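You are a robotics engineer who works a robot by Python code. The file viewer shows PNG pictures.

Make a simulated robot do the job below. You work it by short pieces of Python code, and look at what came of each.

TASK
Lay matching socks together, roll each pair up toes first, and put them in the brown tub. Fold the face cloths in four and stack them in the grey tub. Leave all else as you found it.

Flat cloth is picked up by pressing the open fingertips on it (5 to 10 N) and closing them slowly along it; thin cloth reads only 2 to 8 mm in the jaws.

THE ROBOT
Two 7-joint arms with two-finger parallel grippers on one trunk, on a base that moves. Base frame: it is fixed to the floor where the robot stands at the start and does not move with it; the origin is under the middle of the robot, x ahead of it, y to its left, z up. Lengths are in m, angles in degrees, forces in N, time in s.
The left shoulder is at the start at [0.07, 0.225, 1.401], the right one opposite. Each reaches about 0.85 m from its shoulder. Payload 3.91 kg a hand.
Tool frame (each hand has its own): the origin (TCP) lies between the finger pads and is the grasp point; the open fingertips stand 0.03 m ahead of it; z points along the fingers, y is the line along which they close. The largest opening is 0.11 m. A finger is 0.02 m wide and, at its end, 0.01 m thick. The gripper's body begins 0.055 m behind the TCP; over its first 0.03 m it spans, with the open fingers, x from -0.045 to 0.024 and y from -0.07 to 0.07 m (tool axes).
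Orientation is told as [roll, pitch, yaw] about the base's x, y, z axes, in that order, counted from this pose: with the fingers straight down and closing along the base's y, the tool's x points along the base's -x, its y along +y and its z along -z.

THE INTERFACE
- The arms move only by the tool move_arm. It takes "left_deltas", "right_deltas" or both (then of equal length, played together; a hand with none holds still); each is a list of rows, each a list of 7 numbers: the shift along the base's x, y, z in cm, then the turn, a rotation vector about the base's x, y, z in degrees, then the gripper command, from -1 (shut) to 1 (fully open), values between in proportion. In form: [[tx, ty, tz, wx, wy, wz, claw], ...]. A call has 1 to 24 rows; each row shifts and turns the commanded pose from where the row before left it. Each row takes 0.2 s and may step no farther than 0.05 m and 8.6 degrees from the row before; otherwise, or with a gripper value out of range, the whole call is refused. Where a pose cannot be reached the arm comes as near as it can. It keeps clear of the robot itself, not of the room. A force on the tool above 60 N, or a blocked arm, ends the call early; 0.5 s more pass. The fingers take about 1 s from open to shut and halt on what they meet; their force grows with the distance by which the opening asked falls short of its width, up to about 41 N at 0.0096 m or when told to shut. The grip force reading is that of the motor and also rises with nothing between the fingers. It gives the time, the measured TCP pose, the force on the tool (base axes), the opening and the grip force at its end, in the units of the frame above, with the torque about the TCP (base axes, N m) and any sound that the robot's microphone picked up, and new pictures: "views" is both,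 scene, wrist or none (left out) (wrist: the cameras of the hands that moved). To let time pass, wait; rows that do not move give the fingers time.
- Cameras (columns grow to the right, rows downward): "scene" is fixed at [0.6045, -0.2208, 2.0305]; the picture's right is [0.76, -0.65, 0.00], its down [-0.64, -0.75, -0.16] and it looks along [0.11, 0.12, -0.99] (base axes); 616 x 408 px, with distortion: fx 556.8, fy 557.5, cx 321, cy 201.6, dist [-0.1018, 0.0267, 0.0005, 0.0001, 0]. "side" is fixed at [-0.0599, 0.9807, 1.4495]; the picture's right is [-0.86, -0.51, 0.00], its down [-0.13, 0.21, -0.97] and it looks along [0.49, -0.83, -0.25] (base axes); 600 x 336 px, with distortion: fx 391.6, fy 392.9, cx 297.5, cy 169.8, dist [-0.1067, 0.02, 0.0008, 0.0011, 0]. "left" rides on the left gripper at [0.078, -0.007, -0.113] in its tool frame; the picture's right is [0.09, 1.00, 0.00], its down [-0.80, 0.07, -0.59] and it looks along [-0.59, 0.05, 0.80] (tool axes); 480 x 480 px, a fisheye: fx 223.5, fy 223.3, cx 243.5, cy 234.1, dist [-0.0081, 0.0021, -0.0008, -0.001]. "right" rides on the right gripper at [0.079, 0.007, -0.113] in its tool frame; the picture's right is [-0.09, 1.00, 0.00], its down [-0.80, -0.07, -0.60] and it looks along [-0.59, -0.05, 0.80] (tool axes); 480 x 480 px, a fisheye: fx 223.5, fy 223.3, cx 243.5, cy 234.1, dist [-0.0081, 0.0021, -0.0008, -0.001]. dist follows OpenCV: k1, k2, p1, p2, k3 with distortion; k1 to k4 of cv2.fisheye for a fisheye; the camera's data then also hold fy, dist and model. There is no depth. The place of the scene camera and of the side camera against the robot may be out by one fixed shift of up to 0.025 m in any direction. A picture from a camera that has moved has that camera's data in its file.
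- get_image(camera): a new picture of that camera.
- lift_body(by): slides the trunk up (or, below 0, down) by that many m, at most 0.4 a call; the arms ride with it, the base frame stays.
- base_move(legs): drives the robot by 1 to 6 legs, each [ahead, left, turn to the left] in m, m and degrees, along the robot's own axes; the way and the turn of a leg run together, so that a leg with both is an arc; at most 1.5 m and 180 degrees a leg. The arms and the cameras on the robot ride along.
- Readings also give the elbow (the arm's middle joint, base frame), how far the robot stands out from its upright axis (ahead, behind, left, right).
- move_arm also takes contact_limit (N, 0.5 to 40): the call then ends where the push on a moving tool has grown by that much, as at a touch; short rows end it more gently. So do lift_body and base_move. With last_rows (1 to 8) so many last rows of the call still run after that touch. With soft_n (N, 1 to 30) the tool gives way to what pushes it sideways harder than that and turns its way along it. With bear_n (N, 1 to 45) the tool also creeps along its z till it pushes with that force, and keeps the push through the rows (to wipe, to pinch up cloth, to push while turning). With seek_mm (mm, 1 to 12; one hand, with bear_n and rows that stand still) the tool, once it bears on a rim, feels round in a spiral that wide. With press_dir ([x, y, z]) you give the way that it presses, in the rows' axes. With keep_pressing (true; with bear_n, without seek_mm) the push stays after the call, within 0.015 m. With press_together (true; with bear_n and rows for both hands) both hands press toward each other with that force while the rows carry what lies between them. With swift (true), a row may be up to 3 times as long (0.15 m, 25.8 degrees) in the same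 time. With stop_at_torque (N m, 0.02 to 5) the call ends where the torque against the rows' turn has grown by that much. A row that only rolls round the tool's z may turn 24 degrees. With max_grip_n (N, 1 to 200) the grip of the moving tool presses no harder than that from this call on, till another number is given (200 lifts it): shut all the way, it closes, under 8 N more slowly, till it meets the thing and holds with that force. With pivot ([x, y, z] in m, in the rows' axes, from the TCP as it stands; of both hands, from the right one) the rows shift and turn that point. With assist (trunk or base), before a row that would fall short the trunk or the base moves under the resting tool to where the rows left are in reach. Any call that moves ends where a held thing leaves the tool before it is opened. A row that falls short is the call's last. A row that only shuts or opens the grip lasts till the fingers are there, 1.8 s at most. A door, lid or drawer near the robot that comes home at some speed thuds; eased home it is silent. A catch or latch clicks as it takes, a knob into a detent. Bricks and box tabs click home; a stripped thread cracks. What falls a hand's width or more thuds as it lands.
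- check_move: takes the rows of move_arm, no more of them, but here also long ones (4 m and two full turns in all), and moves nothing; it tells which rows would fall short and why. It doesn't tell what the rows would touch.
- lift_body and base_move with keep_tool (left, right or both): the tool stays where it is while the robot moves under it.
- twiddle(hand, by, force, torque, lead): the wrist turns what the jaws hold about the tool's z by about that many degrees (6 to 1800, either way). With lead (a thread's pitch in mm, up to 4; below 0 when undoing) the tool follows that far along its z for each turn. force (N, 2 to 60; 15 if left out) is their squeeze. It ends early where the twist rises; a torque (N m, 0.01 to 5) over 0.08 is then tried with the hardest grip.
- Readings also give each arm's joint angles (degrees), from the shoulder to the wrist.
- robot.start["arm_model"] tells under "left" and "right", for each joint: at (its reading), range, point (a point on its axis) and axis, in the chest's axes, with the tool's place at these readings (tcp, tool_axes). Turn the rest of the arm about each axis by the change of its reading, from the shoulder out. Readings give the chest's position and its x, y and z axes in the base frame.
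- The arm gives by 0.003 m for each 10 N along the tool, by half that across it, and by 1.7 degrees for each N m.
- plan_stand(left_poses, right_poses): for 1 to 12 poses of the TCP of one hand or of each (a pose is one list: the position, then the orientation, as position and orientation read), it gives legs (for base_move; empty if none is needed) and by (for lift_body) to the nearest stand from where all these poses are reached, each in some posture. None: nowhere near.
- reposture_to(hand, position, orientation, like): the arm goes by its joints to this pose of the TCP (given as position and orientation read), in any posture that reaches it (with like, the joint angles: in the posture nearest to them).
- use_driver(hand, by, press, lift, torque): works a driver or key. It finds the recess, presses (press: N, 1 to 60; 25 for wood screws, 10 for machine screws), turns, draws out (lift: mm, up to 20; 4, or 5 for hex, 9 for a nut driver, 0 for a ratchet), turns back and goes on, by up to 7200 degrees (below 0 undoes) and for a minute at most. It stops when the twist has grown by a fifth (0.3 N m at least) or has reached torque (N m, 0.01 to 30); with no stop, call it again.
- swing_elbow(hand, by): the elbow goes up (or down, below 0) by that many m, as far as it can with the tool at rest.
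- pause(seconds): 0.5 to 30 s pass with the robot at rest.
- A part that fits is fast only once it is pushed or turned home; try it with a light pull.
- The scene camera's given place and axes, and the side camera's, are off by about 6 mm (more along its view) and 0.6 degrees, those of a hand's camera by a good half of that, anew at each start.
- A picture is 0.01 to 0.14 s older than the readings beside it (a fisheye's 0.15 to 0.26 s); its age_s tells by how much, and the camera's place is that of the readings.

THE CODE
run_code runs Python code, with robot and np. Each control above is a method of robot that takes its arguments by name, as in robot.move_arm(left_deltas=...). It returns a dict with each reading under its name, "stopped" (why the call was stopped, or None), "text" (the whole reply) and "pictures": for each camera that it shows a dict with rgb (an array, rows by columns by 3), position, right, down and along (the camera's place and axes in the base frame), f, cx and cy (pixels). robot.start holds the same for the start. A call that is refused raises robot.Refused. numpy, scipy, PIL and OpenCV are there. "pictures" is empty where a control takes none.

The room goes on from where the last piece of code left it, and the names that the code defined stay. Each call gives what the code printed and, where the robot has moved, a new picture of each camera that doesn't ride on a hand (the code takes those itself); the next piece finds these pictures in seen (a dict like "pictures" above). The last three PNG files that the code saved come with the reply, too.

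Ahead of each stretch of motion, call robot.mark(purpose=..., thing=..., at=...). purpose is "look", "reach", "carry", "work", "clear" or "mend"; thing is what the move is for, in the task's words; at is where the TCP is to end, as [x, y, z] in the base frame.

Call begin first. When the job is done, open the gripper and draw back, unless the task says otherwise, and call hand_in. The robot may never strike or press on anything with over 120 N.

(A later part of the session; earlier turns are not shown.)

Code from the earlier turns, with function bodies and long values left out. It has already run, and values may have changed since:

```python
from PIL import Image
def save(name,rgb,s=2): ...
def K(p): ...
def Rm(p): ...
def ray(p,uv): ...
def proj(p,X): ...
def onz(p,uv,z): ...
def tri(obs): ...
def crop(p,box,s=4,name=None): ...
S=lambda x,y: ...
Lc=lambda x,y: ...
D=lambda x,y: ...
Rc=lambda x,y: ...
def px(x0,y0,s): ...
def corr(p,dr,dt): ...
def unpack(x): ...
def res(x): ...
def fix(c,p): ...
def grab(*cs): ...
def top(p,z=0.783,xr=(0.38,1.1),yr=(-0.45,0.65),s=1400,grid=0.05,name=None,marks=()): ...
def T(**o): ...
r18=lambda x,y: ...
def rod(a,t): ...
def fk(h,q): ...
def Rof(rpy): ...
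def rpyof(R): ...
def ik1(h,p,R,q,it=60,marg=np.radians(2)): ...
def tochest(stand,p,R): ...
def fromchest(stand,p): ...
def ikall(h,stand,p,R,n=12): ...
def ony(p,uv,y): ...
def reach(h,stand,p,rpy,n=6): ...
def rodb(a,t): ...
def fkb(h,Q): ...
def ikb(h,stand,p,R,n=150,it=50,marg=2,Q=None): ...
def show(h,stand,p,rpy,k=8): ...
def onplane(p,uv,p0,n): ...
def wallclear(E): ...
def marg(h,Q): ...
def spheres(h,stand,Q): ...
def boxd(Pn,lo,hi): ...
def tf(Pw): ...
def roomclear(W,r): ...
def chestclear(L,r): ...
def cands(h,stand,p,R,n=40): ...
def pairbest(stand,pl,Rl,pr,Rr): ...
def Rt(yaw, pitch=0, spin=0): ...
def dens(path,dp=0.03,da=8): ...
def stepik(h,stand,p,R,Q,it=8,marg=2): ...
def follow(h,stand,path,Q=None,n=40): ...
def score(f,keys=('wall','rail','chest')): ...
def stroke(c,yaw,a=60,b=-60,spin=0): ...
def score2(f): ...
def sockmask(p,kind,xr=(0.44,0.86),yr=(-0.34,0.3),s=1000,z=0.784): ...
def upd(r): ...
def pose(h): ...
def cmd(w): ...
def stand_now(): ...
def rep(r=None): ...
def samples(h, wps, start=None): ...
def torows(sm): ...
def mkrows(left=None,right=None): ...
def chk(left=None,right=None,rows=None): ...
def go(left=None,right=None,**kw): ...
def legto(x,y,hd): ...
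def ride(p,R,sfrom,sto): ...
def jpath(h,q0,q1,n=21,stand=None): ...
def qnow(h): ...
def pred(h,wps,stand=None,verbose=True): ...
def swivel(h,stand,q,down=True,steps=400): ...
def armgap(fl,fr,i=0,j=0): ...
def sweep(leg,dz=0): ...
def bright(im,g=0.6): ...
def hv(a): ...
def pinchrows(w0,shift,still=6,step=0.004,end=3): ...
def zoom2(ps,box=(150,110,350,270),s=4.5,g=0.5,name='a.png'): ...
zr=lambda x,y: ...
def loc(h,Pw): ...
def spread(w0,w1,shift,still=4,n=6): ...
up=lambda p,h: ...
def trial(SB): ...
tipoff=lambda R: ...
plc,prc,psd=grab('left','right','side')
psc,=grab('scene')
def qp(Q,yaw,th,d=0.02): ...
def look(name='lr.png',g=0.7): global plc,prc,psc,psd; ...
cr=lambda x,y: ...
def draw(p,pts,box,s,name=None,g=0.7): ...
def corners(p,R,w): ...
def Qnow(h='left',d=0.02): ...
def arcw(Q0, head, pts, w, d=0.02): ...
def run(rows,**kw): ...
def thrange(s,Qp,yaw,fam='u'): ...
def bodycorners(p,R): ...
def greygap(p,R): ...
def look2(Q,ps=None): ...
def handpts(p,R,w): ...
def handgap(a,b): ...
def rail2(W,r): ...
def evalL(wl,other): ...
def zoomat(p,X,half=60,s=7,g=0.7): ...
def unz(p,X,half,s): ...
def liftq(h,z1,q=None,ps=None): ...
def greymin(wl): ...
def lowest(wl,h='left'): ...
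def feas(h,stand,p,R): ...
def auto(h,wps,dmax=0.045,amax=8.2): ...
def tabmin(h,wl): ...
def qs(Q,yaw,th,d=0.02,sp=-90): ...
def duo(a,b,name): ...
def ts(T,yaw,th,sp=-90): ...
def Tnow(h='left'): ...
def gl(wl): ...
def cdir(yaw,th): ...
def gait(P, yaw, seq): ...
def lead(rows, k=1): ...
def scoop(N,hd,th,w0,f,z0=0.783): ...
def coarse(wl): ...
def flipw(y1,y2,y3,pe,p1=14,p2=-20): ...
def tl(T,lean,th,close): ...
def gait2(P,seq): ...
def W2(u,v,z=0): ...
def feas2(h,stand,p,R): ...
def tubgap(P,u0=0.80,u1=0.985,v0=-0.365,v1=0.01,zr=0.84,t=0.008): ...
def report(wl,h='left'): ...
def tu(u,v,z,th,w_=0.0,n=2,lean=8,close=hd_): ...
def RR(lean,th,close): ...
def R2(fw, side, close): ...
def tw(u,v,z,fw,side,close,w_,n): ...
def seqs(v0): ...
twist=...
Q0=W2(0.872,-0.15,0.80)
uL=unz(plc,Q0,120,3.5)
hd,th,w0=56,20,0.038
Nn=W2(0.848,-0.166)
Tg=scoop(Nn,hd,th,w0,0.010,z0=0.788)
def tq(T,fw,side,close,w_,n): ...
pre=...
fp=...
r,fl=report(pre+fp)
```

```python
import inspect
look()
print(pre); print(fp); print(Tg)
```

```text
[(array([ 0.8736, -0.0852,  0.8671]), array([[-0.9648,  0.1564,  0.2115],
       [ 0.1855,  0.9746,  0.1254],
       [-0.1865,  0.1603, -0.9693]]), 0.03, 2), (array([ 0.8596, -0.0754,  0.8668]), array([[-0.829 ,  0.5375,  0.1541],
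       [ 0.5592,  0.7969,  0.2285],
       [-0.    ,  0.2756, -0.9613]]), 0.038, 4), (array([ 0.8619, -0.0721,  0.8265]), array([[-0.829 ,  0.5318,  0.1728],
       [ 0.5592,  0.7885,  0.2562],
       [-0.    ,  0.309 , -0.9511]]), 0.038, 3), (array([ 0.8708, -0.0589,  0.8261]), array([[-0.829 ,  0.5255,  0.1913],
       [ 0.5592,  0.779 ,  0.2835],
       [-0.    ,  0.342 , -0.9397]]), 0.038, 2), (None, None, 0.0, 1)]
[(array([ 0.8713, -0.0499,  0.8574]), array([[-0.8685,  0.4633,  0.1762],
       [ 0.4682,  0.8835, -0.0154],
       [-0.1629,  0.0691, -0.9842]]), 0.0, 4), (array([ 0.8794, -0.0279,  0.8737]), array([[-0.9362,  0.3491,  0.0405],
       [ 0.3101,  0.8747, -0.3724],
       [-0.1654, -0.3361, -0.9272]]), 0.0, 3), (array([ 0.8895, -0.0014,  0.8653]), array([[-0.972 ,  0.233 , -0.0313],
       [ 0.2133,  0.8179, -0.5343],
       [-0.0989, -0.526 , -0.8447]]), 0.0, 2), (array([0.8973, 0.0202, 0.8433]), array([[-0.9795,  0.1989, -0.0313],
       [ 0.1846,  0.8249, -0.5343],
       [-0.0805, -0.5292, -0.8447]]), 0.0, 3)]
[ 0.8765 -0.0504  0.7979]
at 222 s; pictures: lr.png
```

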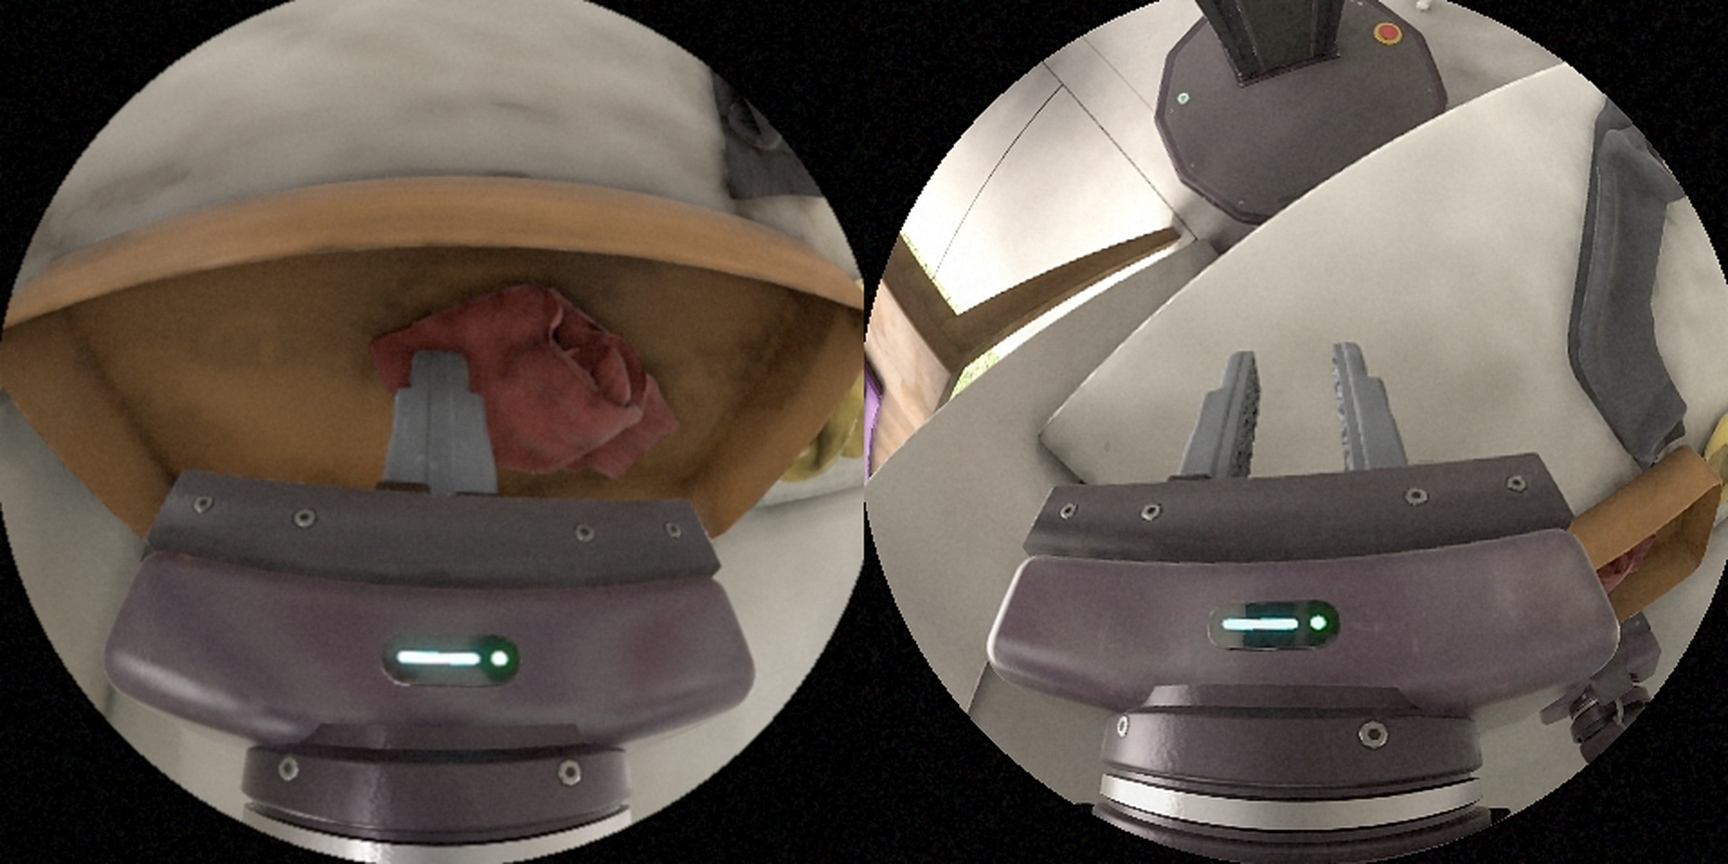

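```python
robot.mark(purpose="mend", thing="red sock roll", at=[0.871,-0.059,0.826])
r=chk(left=pre[:4]); assert 'every row' in r['text']
go(left=pre[:2])
look()
a=crop(plc['rgb'],170,130,400,290,5) if False else None
```

```text
check: every row is in reach
  text: ["left joints allow a turn about the tool's z of: [310.0, -210.0]", 'stops so far: 1, the hardest at 101 N']
  left [0.8602, -0.0757, 0.8666] [16.1, -0.2, -34.2] F [-0.6, -1.8, 1.1] w 0.0377 g 0.1 q [62.3, 4.6, -87.2, 48.9, -76.4, -36.1, 108.7] el [0.69, 0.11, 1.213]
  right [0.5462, -0.1831, 0.8699] [-0.2, 4.0, -24.8] F [-1.0, 0.1, 0.3] w 0.0299 g 0.0 q [-27.5, 10.2, -25.5, 118.8, -15.8, -92.9, 57.7] el [0.22, -0.312, 1.08]
  t 223.7 stand (0.3175, -0.0522, -10.1, 1.3519)
at 224 s; pictures: scene, side, lr.png
```

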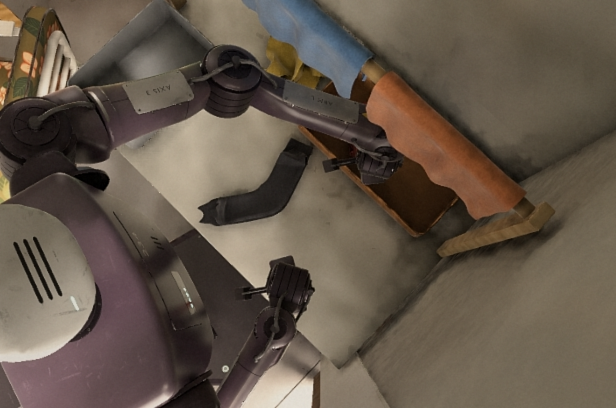

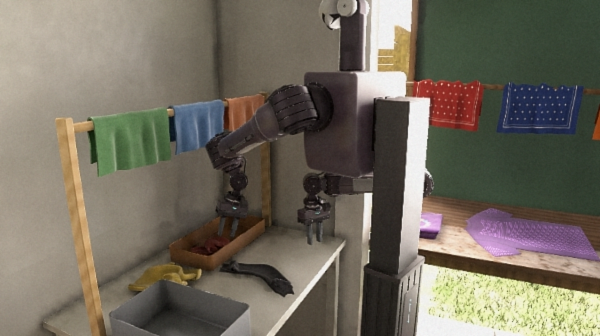

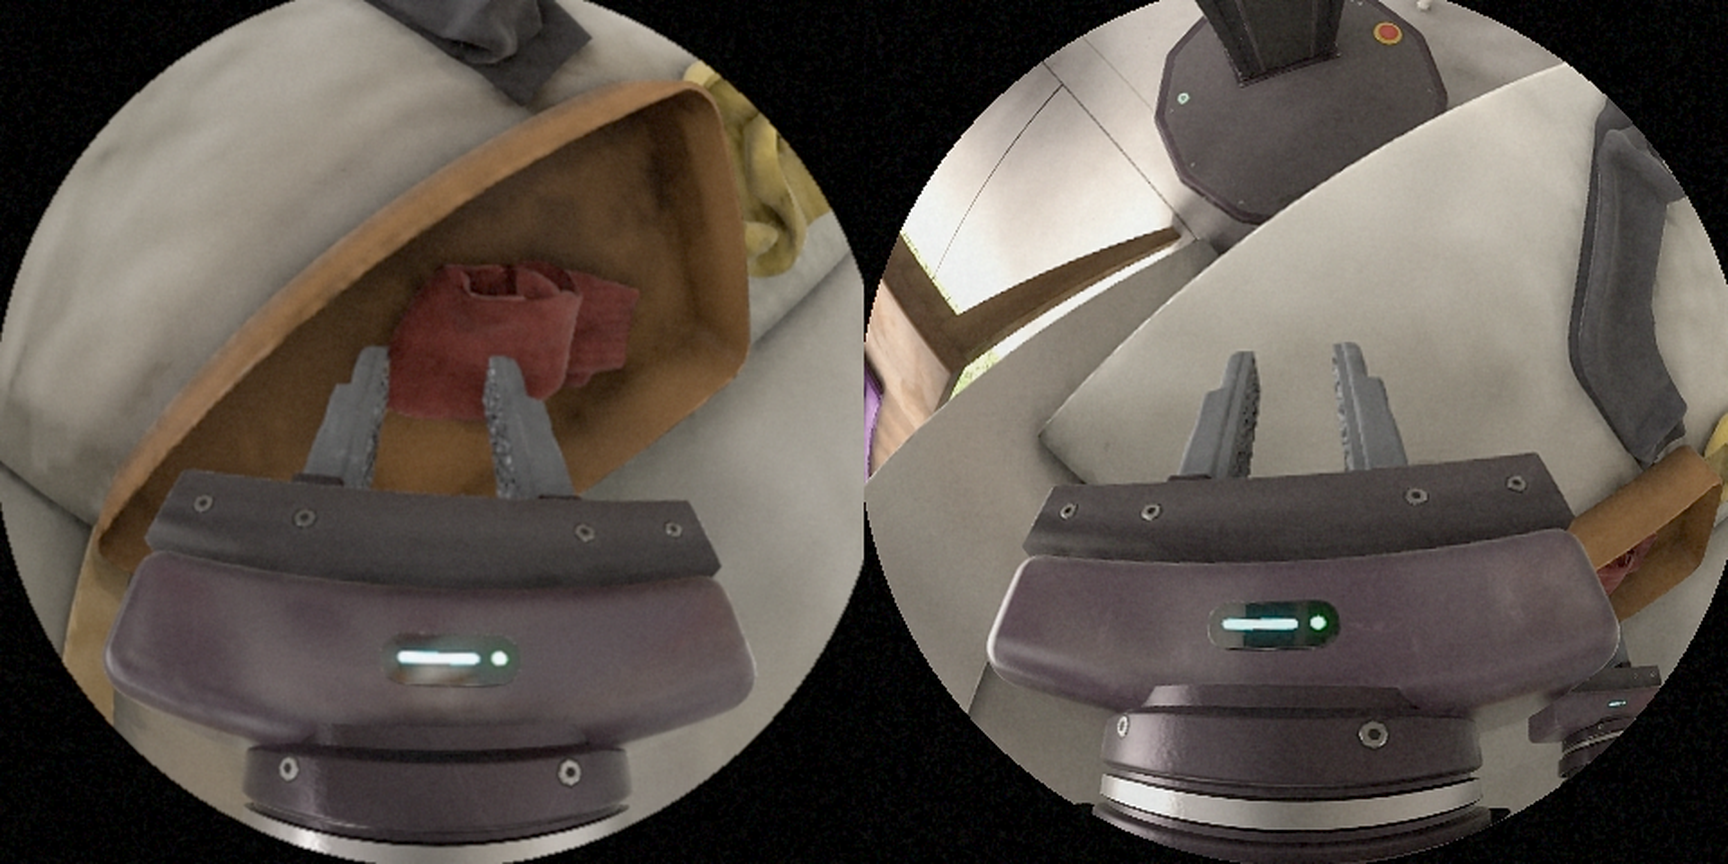

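```python
a=zoomat(plc,[0.89,-0.03,0.80],half=90,s=6); b=zoomat(psd,[0.89,-0.03,0.80],half=36,s=15)
duo(a,b,'z.png')
im=top(plc,z=0.79,xr=(0.78,1.02),yr=(-0.18,0.14),s=3500,grid=0.02,name='t.png',marks=[Tg])
```

```text
at 224 s; pictures: t.png
```

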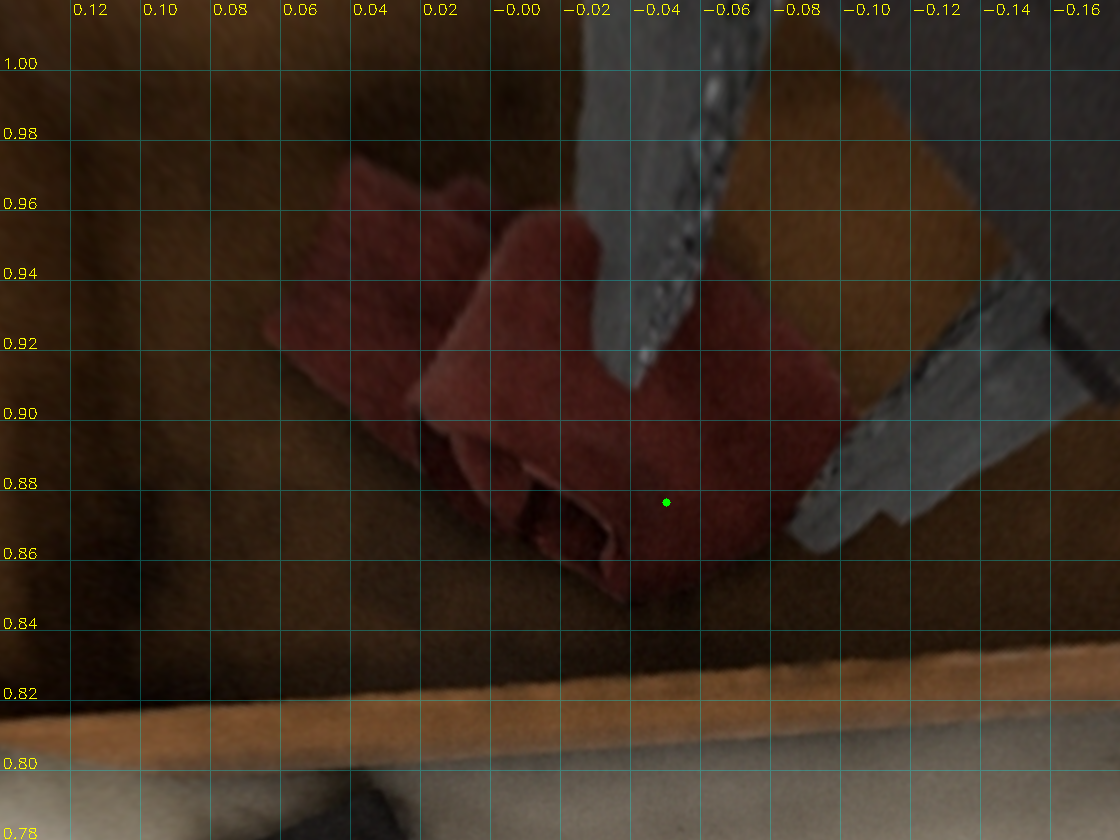

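View /tmp/z.png

```text
The path /tmp/z.png does not exist. Please provide a valid path.
```

```python
import os; print(os.getcwd())
a=zoomat(plc,[0.89,-0.03,0.80],half=90,s=5); b=zoomat(psd,[0.89,-0.03,0.80],half=30,s=15)
Image.fromarray(np.hstack([a,b])).save('z2.png')
```

```text
/workdir/runs/start0
at 224 s; pictures: z2.png
```

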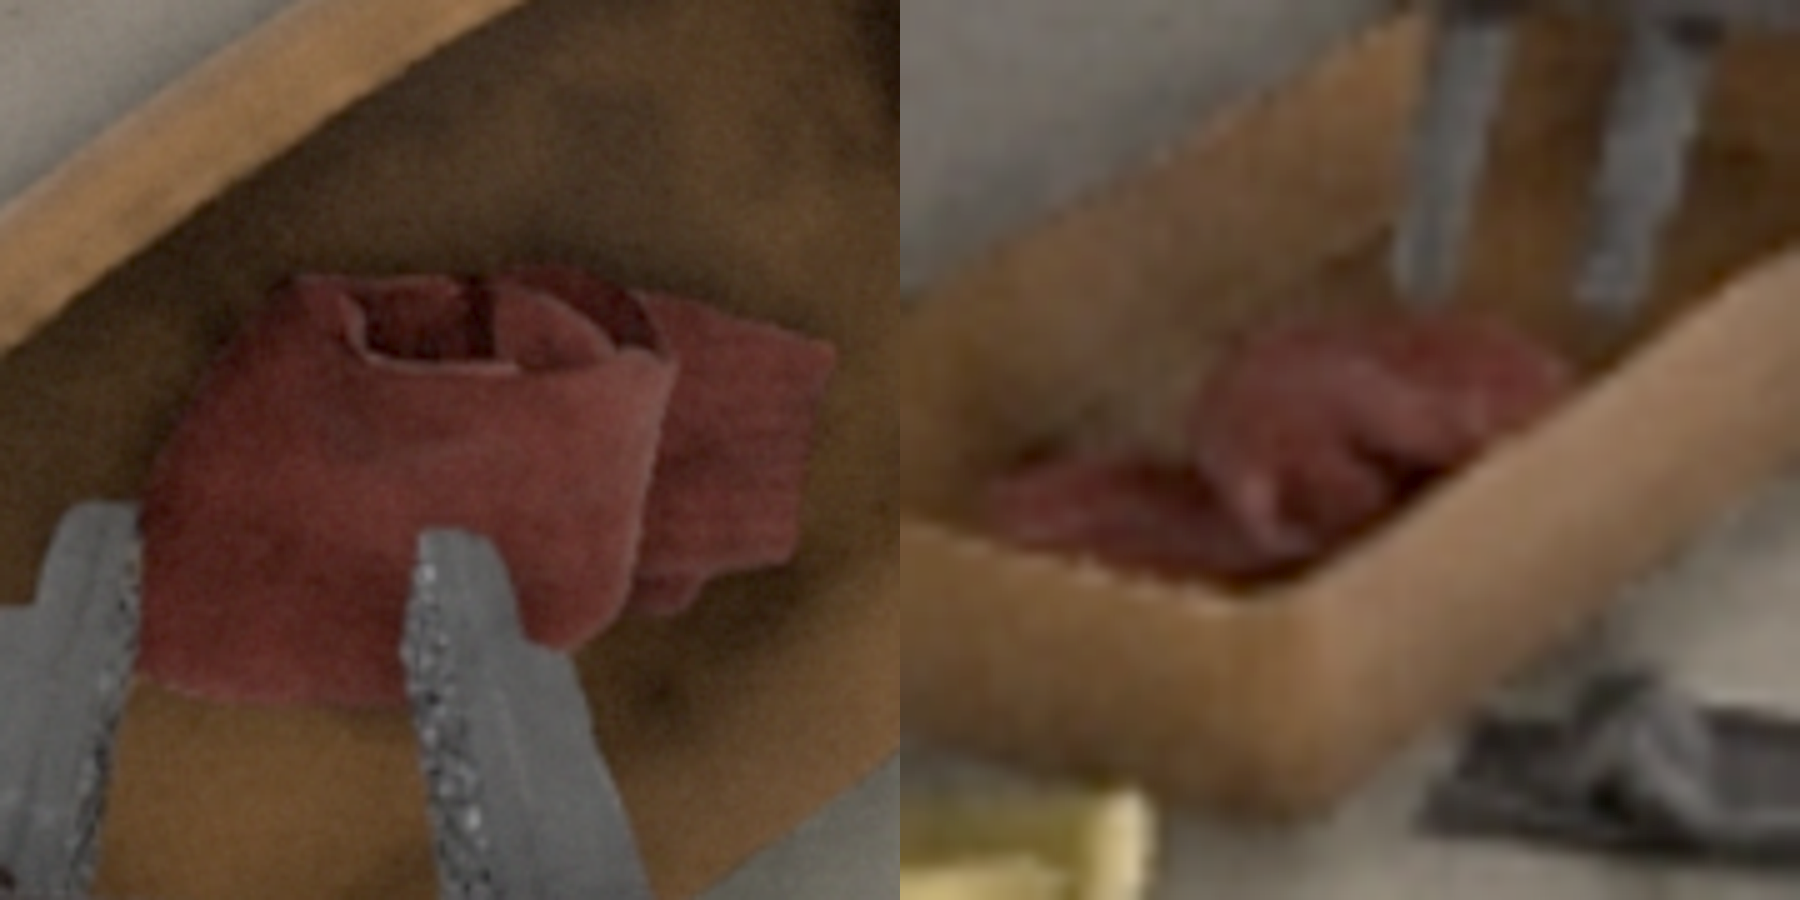

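```python
r=chk(left=pre[2:]); assert 'every row' in r['text']
go(left=pre[2:])
look()
```

```text
check: every row is in reach
  text: ["left joints allow a turn about the tool's z of: [310.0, -200.0]", 'stops so far: 1, the hardest at 101 N']
  left [0.8706, -0.0593, 0.8262] [19.6, -0.2, -34.1] F [-1.0, -0.6, 2.0] w 0.0037 g 36.2 q [59.6, 1.4, -90.7, 39.4, -68.7, -37.0, 102.1] el [0.679, 0.095, 1.2]
  right [0.5462, -0.1831, 0.8699] [-0.1, 4.0, -24.8] F [-1.2, 0.1, 0.4] w 0.0299 g 0.1 q [-27.5, 10.2, -25.5, 118.8, -15.8, -92.9, 57.7] el [0.22, -0.312, 1.08]
  t 226.8 stand (0.3176, -0.0523, -10.1, 1.3519)
at 227 s; pictures: scene, side, lr.png
```

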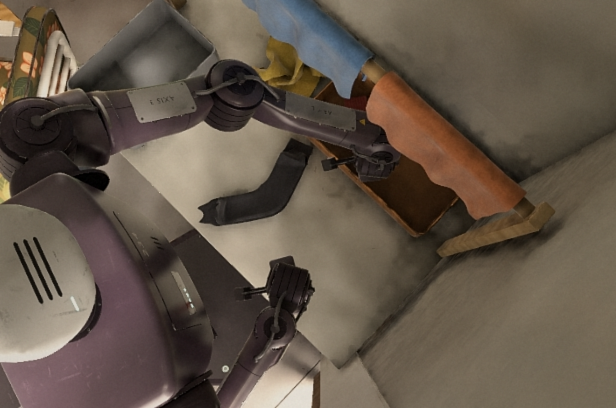

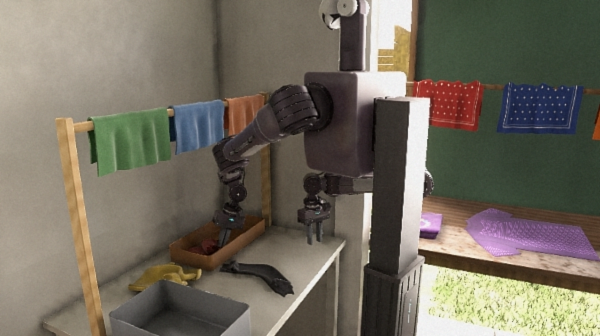

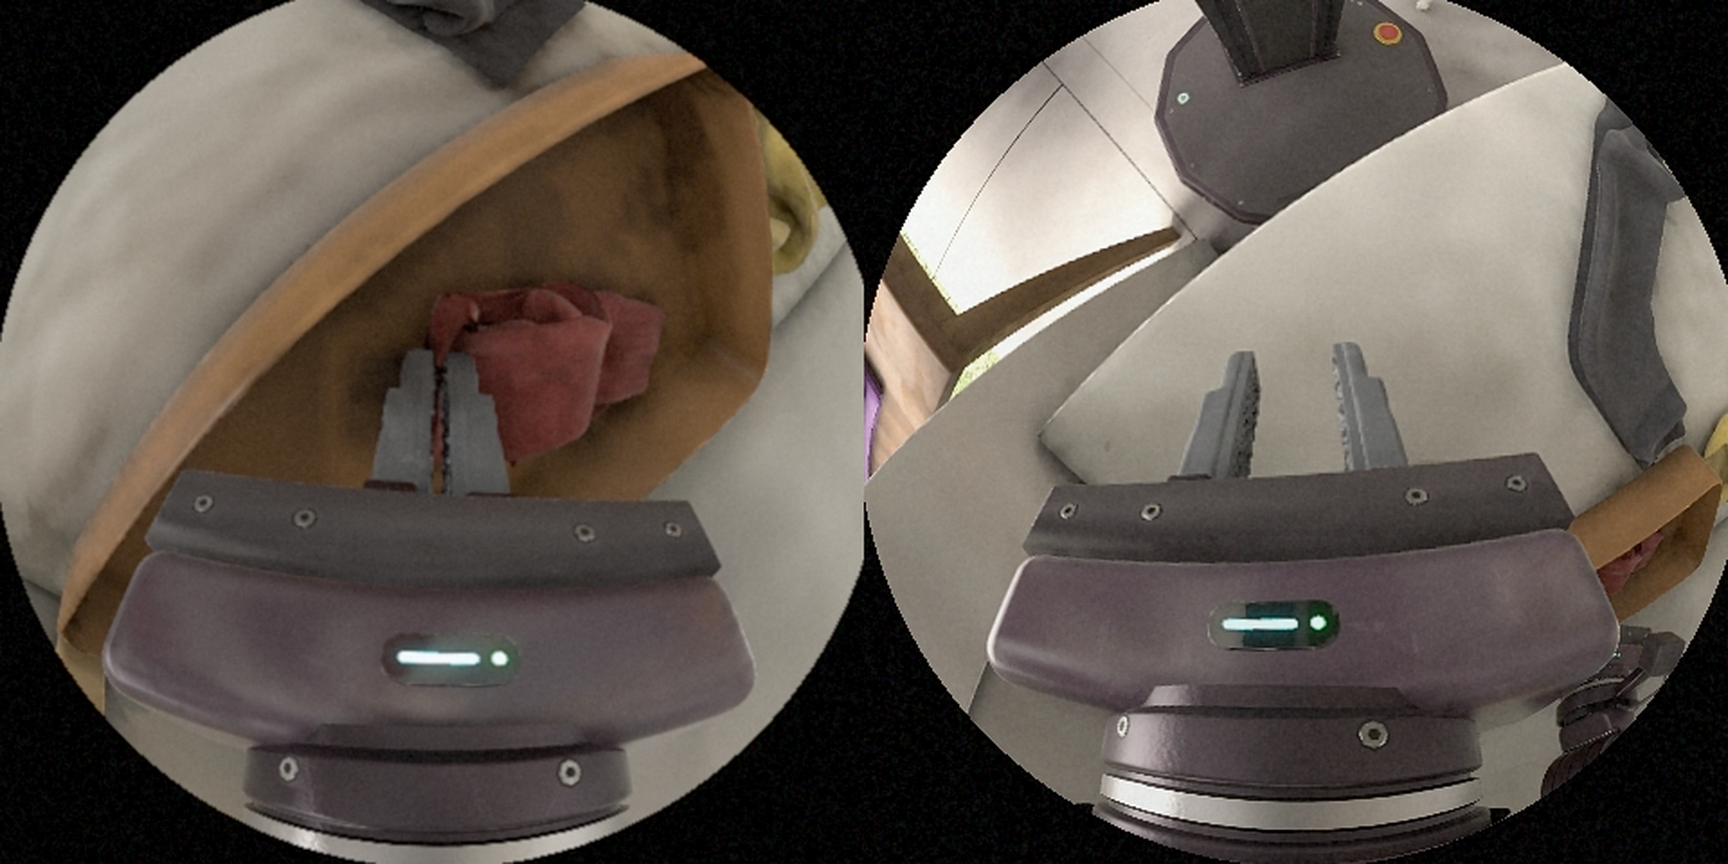

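```python
robot.mark(purpose="work", thing="red sock roll", at=[0.897,0.02,0.843])
r=chk(left=fp); assert 'every row' in r['text']
go(left=fp[:3])
look()
a=zoomat(plc,Tnow('left'),half=90,s=5); b=zoomat(psd,[0.89,-0.01,0.81],half=30,s=15)
Image.fromarray(np.hstack([a,b])).save('z2.png')
```

```text
check: every row is in reach
  text: ["left joints allow a turn about the tool's z of: [320.0, -150.0]", 'stops so far: 1, the hardest at 101 N']
  left [0.8894, -0.0018, 0.8645] [-31.6, -5.7, -12.3] F [1.1, -1.1, 2.2] w 0.0034 g 35.4 q [51.6, 33.5, -70.3, 57.9, -57.8, 6.0, 98.8] el [0.658, 0.264, 1.195]
  right [0.5463, -0.1822, 0.87] [-0.2, 4.0, -24.8] F [-1.0, 0.4, -0.1] w 0.0299 g 0.0 q [-27.5, 10.2, -25.5, 118.8, -15.8, -92.9, 57.7] el [0.22, -0.312, 1.08]
  t 229.9 stand (0.3175, -0.0522, -10.1, 1.3517)
at 230 s; pictures: scene, side, lr.png, z2.png
```

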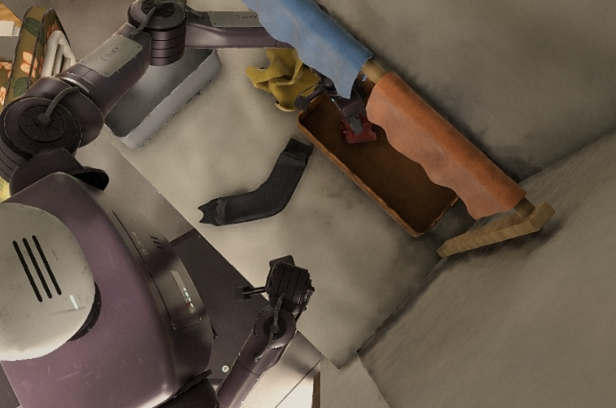

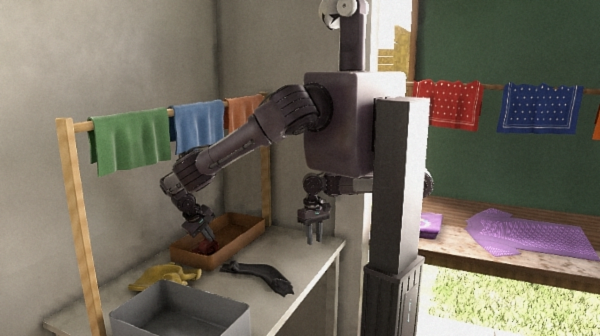

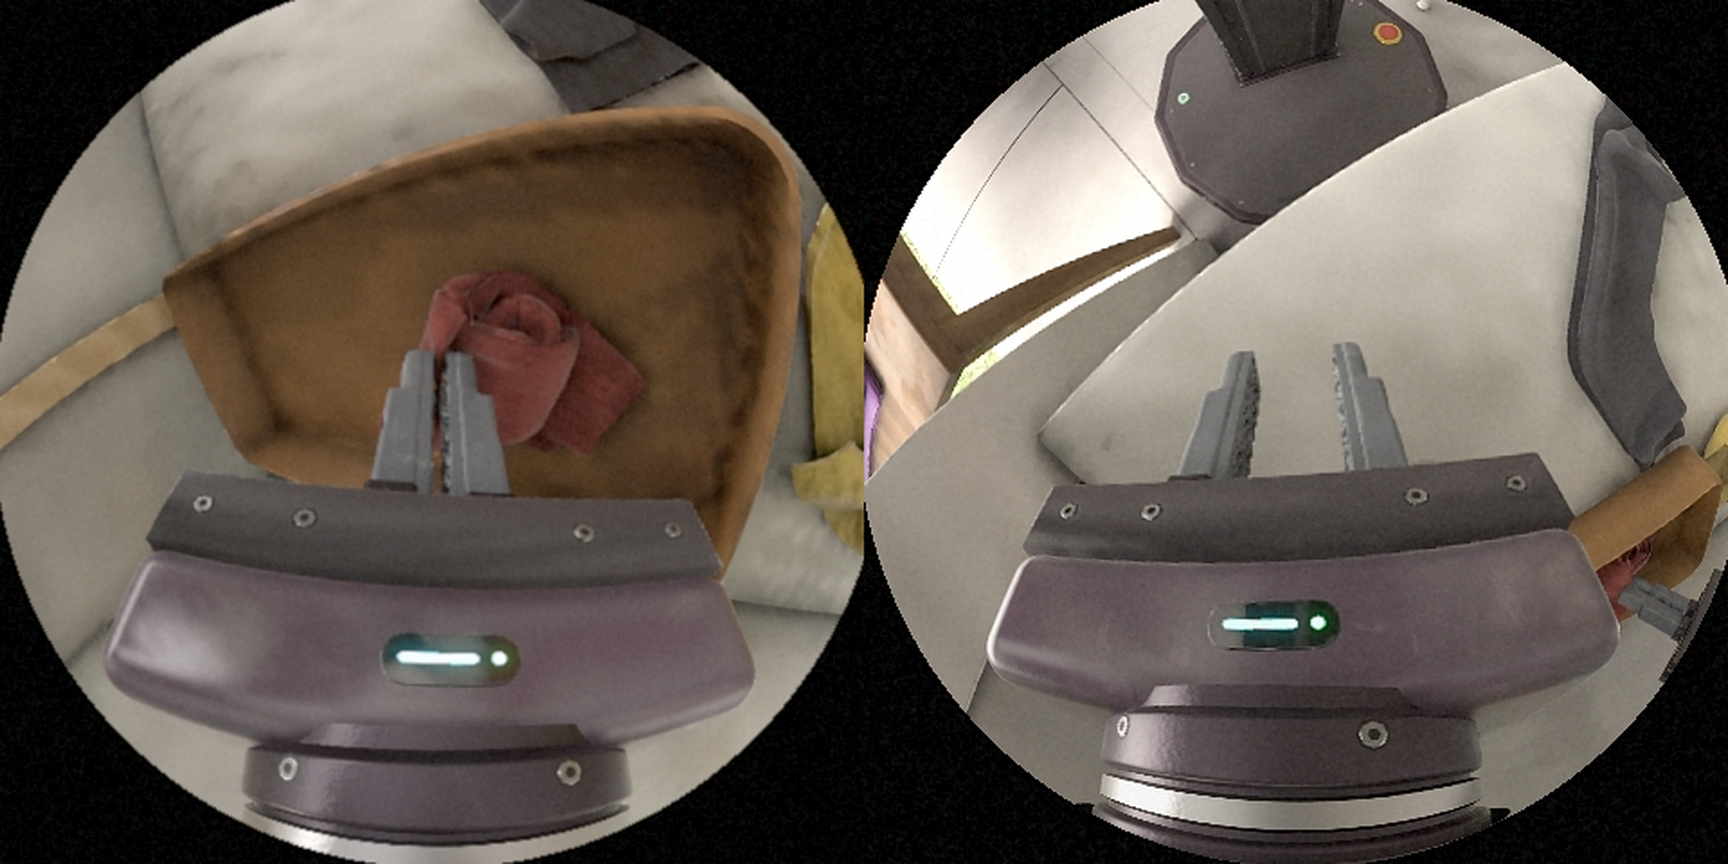

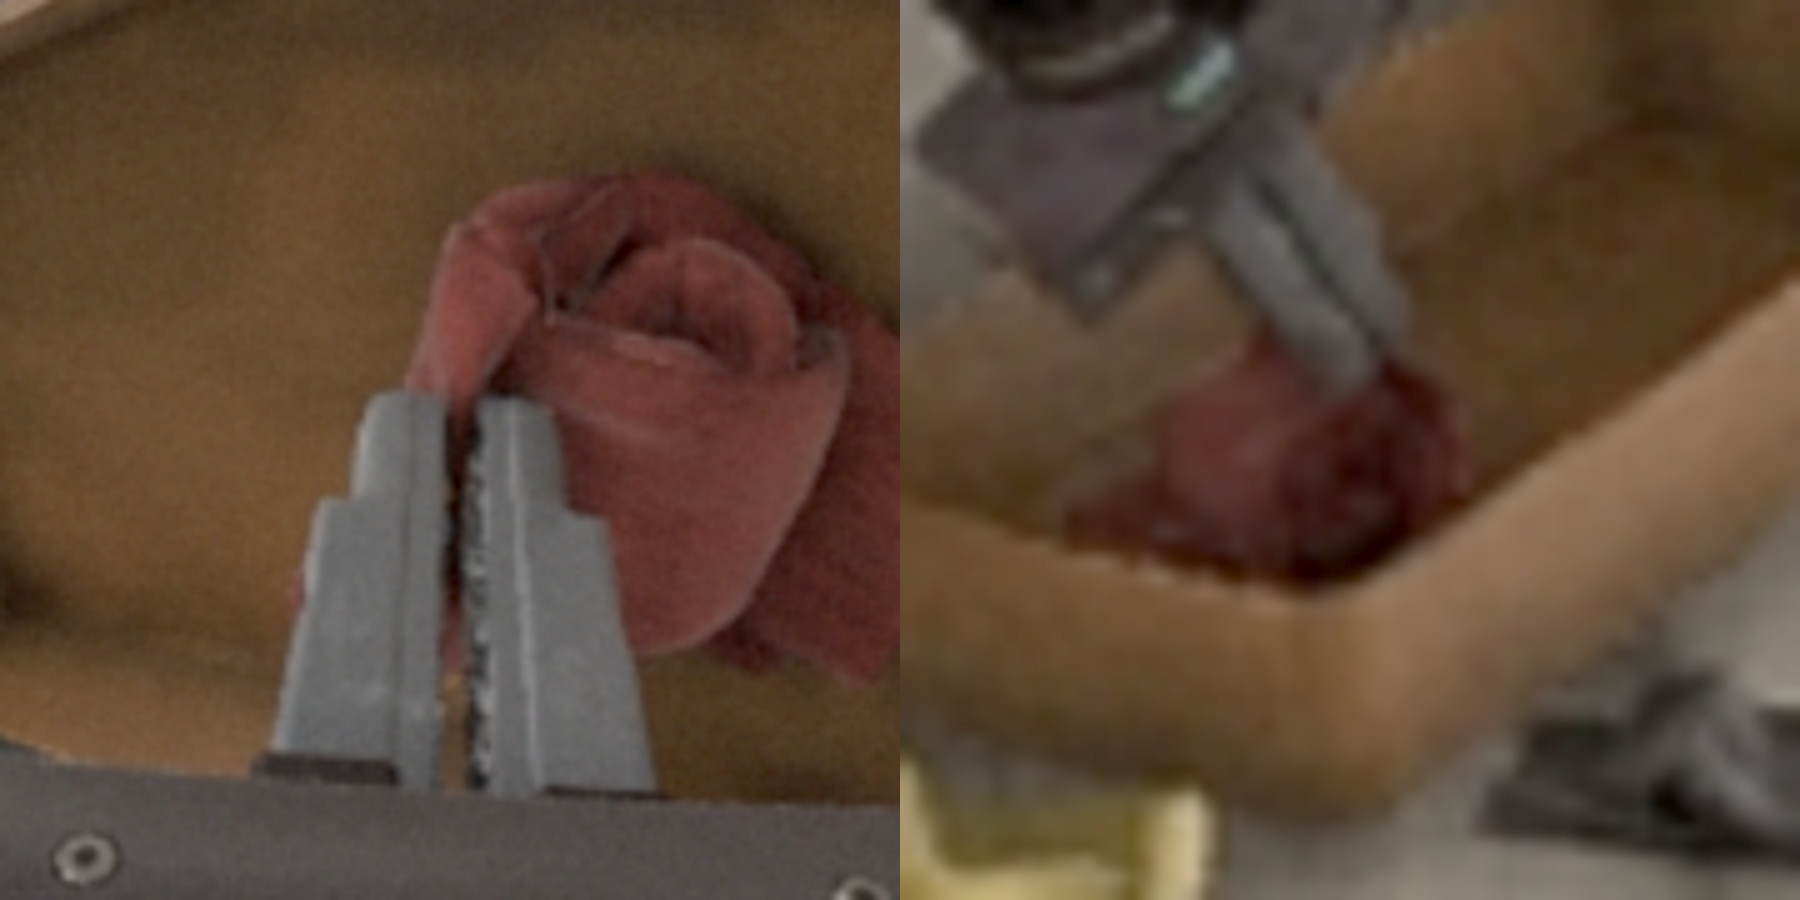

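```python
print(Tnow('left'))
f=px(0,0,1.8)
for nm,q in dict(c1=(643,378),c2=(587,455),side1=(575,312),back=(500,272)).items():
    print(nm, onz(plc,f(*q) if callable(f) else q,0.788))
im=top(plc,z=0.79,xr=(0.78,1.02),yr=(-0.18,0.14),s=3500,grid=0.02,name='t.png')
for w in fp: print(w[0]+0.03*w[1][:,2])
```

```text
[ 0.8885 -0.0177  0.8391]
c1 [[0.9043 0.0583 0.788 ]]
c2 [[0.9566 0.0348 0.788 ]]
side1 [[0.8774 0.0248 0.788 ]]
back [[ 0.8612 -0.0106  0.788 ]]
[ 0.8765 -0.0504  0.8279]
[ 0.8806 -0.0391  0.8459]
[ 0.8885 -0.0175  0.8399]
[0.8964 0.0041 0.8179]
at 230 s; pictures: t.png
```

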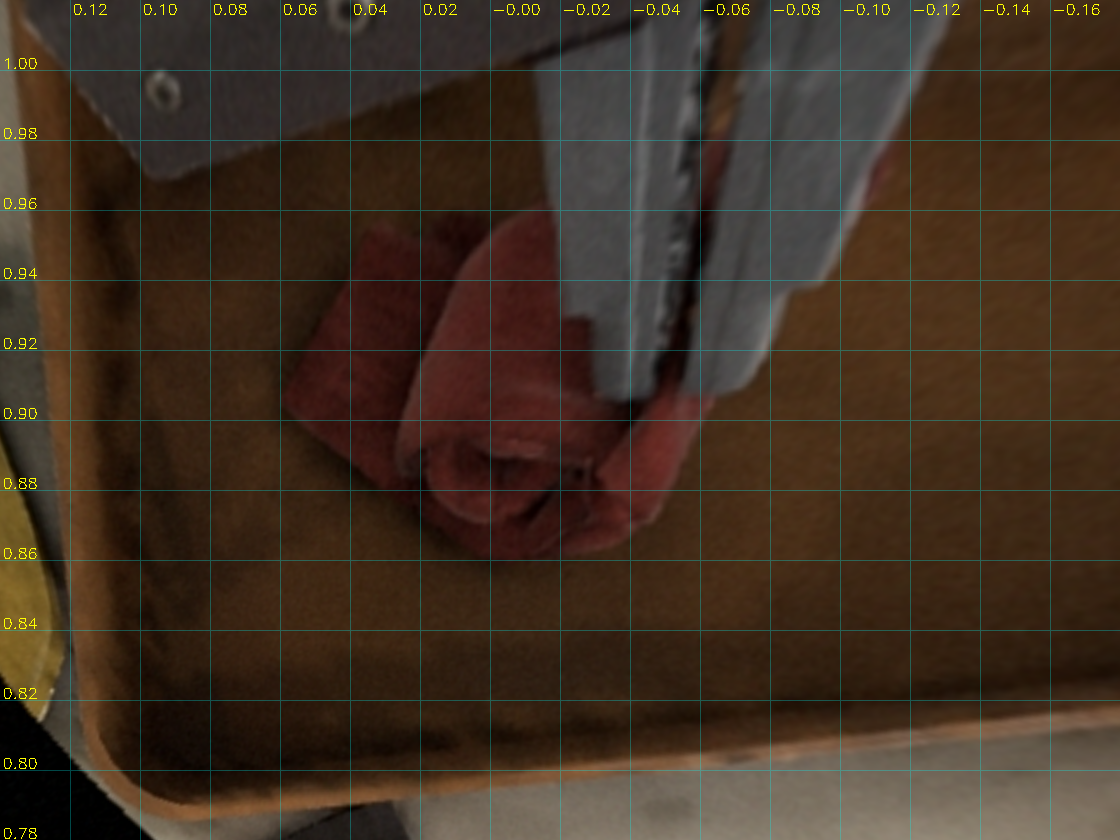

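```python
R=pose('left')[1]; print(R)
for fw in (0,2,6):
  for sd in (32,38,44):
    try:
        print(fw,sd,np.round(R2(fw,sd,78),3).tolist())
    except Exception as e: print(e)
```

```text
[[-0.9722  0.2323 -0.029 ]
 [ 0.212   0.8211 -0.53  ]
 [-0.0993 -0.5214 -0.8475]]
0 32 [[-0.973, 0.224, 0.057], [0.161, 0.835, -0.527], [-0.166, -0.503, -0.848]]
0 38 [[-0.971, 0.23, 0.066], [0.142, 0.778, -0.612], [-0.192, -0.585, -0.788]]
0 44 [[-0.969, 0.237, 0.075], [0.121, 0.713, -0.691], [-0.217, -0.66, -0.719]]
2 32 [[-0.969, 0.231, 0.087], [0.153, 0.838, -0.523], [-0.194, -0.494, -0.848]]
2 38 [[-0.967, 0.238, 0.094], [0.134, 0.782, -0.609], [-0.218, -0.576, -0.788]]
2 44 [[-0.964, 0.246, 0.1], [0.112, 0.717, -0.688], [-0.241, -0.652, -0.719]]
6 32 [[-0.959, 0.245, 0.145], [0.138, 0.846, -0.515], [-0.249, -0.474, -0.845]]
6 38 [[-0.956, 0.254, 0.148], [0.117, 0.791, -0.601], [-0.27, -0.557, -0.785]]
6 44 [[-0.953, 0.263, 0.15], [0.094, 0.727, -0.68], [-0.288, -0.634, -0.717]]
at 230 s; pictures: none, as the robot has not moved
```

```python
for fw,sd in ((-5,32),(-5,38),(0,38),(-3,44),(3,40)):
    wl=auto('left',[tq((0.903,0.011,0.835),(fw-5)/2,(sd+32)/2,78,0,2),tq((0.915,0.035,0.815),fw,sd,76,0,3)])
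    print(fw,sd); report(wl)
```

```text
-5 32
pred left err 0.0000 [ 54.  29. -75.  40. -58.  15.  89.] el [0.67 0.25 1.2 ] {'wall': 0.312, 'rail': -0.004, 'postL': 0.207, 'back': 0.086, 'grey': 0.189, 'brown': -0.01, 'chest': 0.148}
 grey 0.18 tub 0.02 rail 0.006 hand 0.255 low 0.808 rows 5
check: every row is in reach
-5 38
pred left err 0.0000 [ 53.  30. -74.  37. -56.  22.  86.] el [0.67 0.25 1.19] {'wall': 0.312, 'rail': -0.004, 'postL': 0.205, 'back': 0.087, 'grey': 0.175, 'brown': -0.013, 'chest': 0.148}
 grey 0.166 tub 0.017 rail 0.007 hand 0.255 low 0.806 rows 5
check: every row is in reach
0 38
pred left err 0.0000 [ 49.  35. -70.  48. -51.  17.  88.] el [0.65 0.28 1.19] {'wall': 0.312, 'rail': -0.004, 'postL': 0.198, 'back': 0.093, 'grey': 0.174, 'brown': -0.013, 'chest': 0.153}
 grey 0.164 tub 0.02 rail 0.007 hand 0.255 low 0.806 rows 5
check: every row is in reach
-3 44
pred left err 0.0000 [ 50.  31. -72.  38. -52.  27.  84.] el [0.66 0.26 1.19] {'wall': 0.312, 'rail': -0.004, 'postL': 0.201, 'back': 0.09, 'grey': 0.163, 'brown': -0.016, 'chest': 0.15}
 grey 0.153 tub 0.014 rail 0.007 hand 0.255 low 0.805 rows 5
check: every row is in reach
3 40
pred left err 0.0000 [ 46.  37. -69.  51. -47.  17.  88.] el [0.64 0.29 1.18] {'wall': 0.312, 'rail': -0.004, 'postL': 0.194, 'back': 0.097, 'grey': 0.169, 'brown': -0.014, 'chest': 0.153}
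 grey 0.16 tub 0.018 rail 0.007 hand 0.255 low 0.805 rows 5
check: every row is in reach
at 230 s; pictures: scene, side
```

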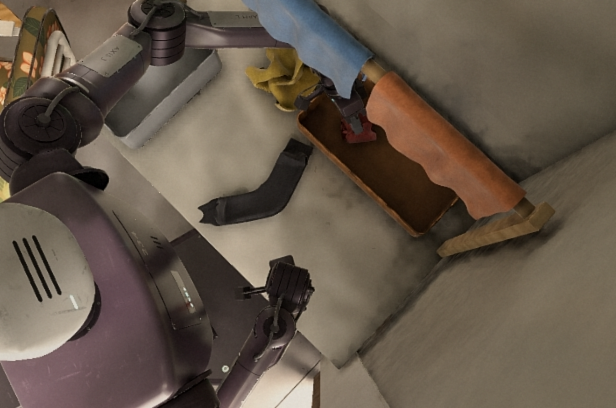

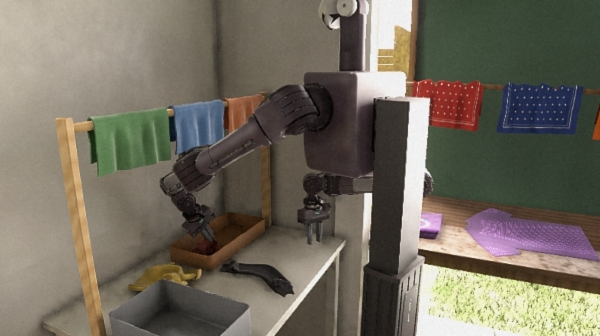

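```python
robot.mark(purpose="work", thing="red sock roll", at=[0.915,0.053,0.839])
wl=auto('left',[tq((0.903,0.011,0.835),-4.5,35,78,0,2),tq((0.915,0.035,0.815),-4,38,76,0,3)])
r=chk(left=wl); assert 'every row' in r['text']
go(left=wl)
look()
a=zoomat(plc,Tnow('left'),half=90,s=5); b=zoomat(psd,[0.89,0.01,0.81],half=30,s=15)
Image.fromarray(np.hstack([a,b])).save('z2.png')
```

```text
check: every row is in reach
  text: ["left joints allow a turn about the tool's z of: [320.0, -320.0]", 'stops so far: 1, the hardest at 101 N']
  left [0.9147, 0.0546, 0.8388] [-37.3, -9.0, -10.8] F [-0.2, -1.2, 2.0] w 0.0034 g 35.2 q [51.4, 32.4, -71.6, 41.7, -55.4, 20.3, 86.2] el [0.659, 0.258, 1.193]
  right [0.5464, -0.182, 0.87] [-0.2, 4.0, -24.8] F [-0.9, 0.1, 0.1] w 0.0299 g 0.1 q [-27.5, 10.2, -25.5, 118.8, -15.8, -92.9, 57.7] el [0.22, -0.312, 1.08]
  t 231.6 stand (0.3176, -0.0522, -10.1, 1.3517)
at 234 s; pictures: scene, side, lr.png, z2.png
```

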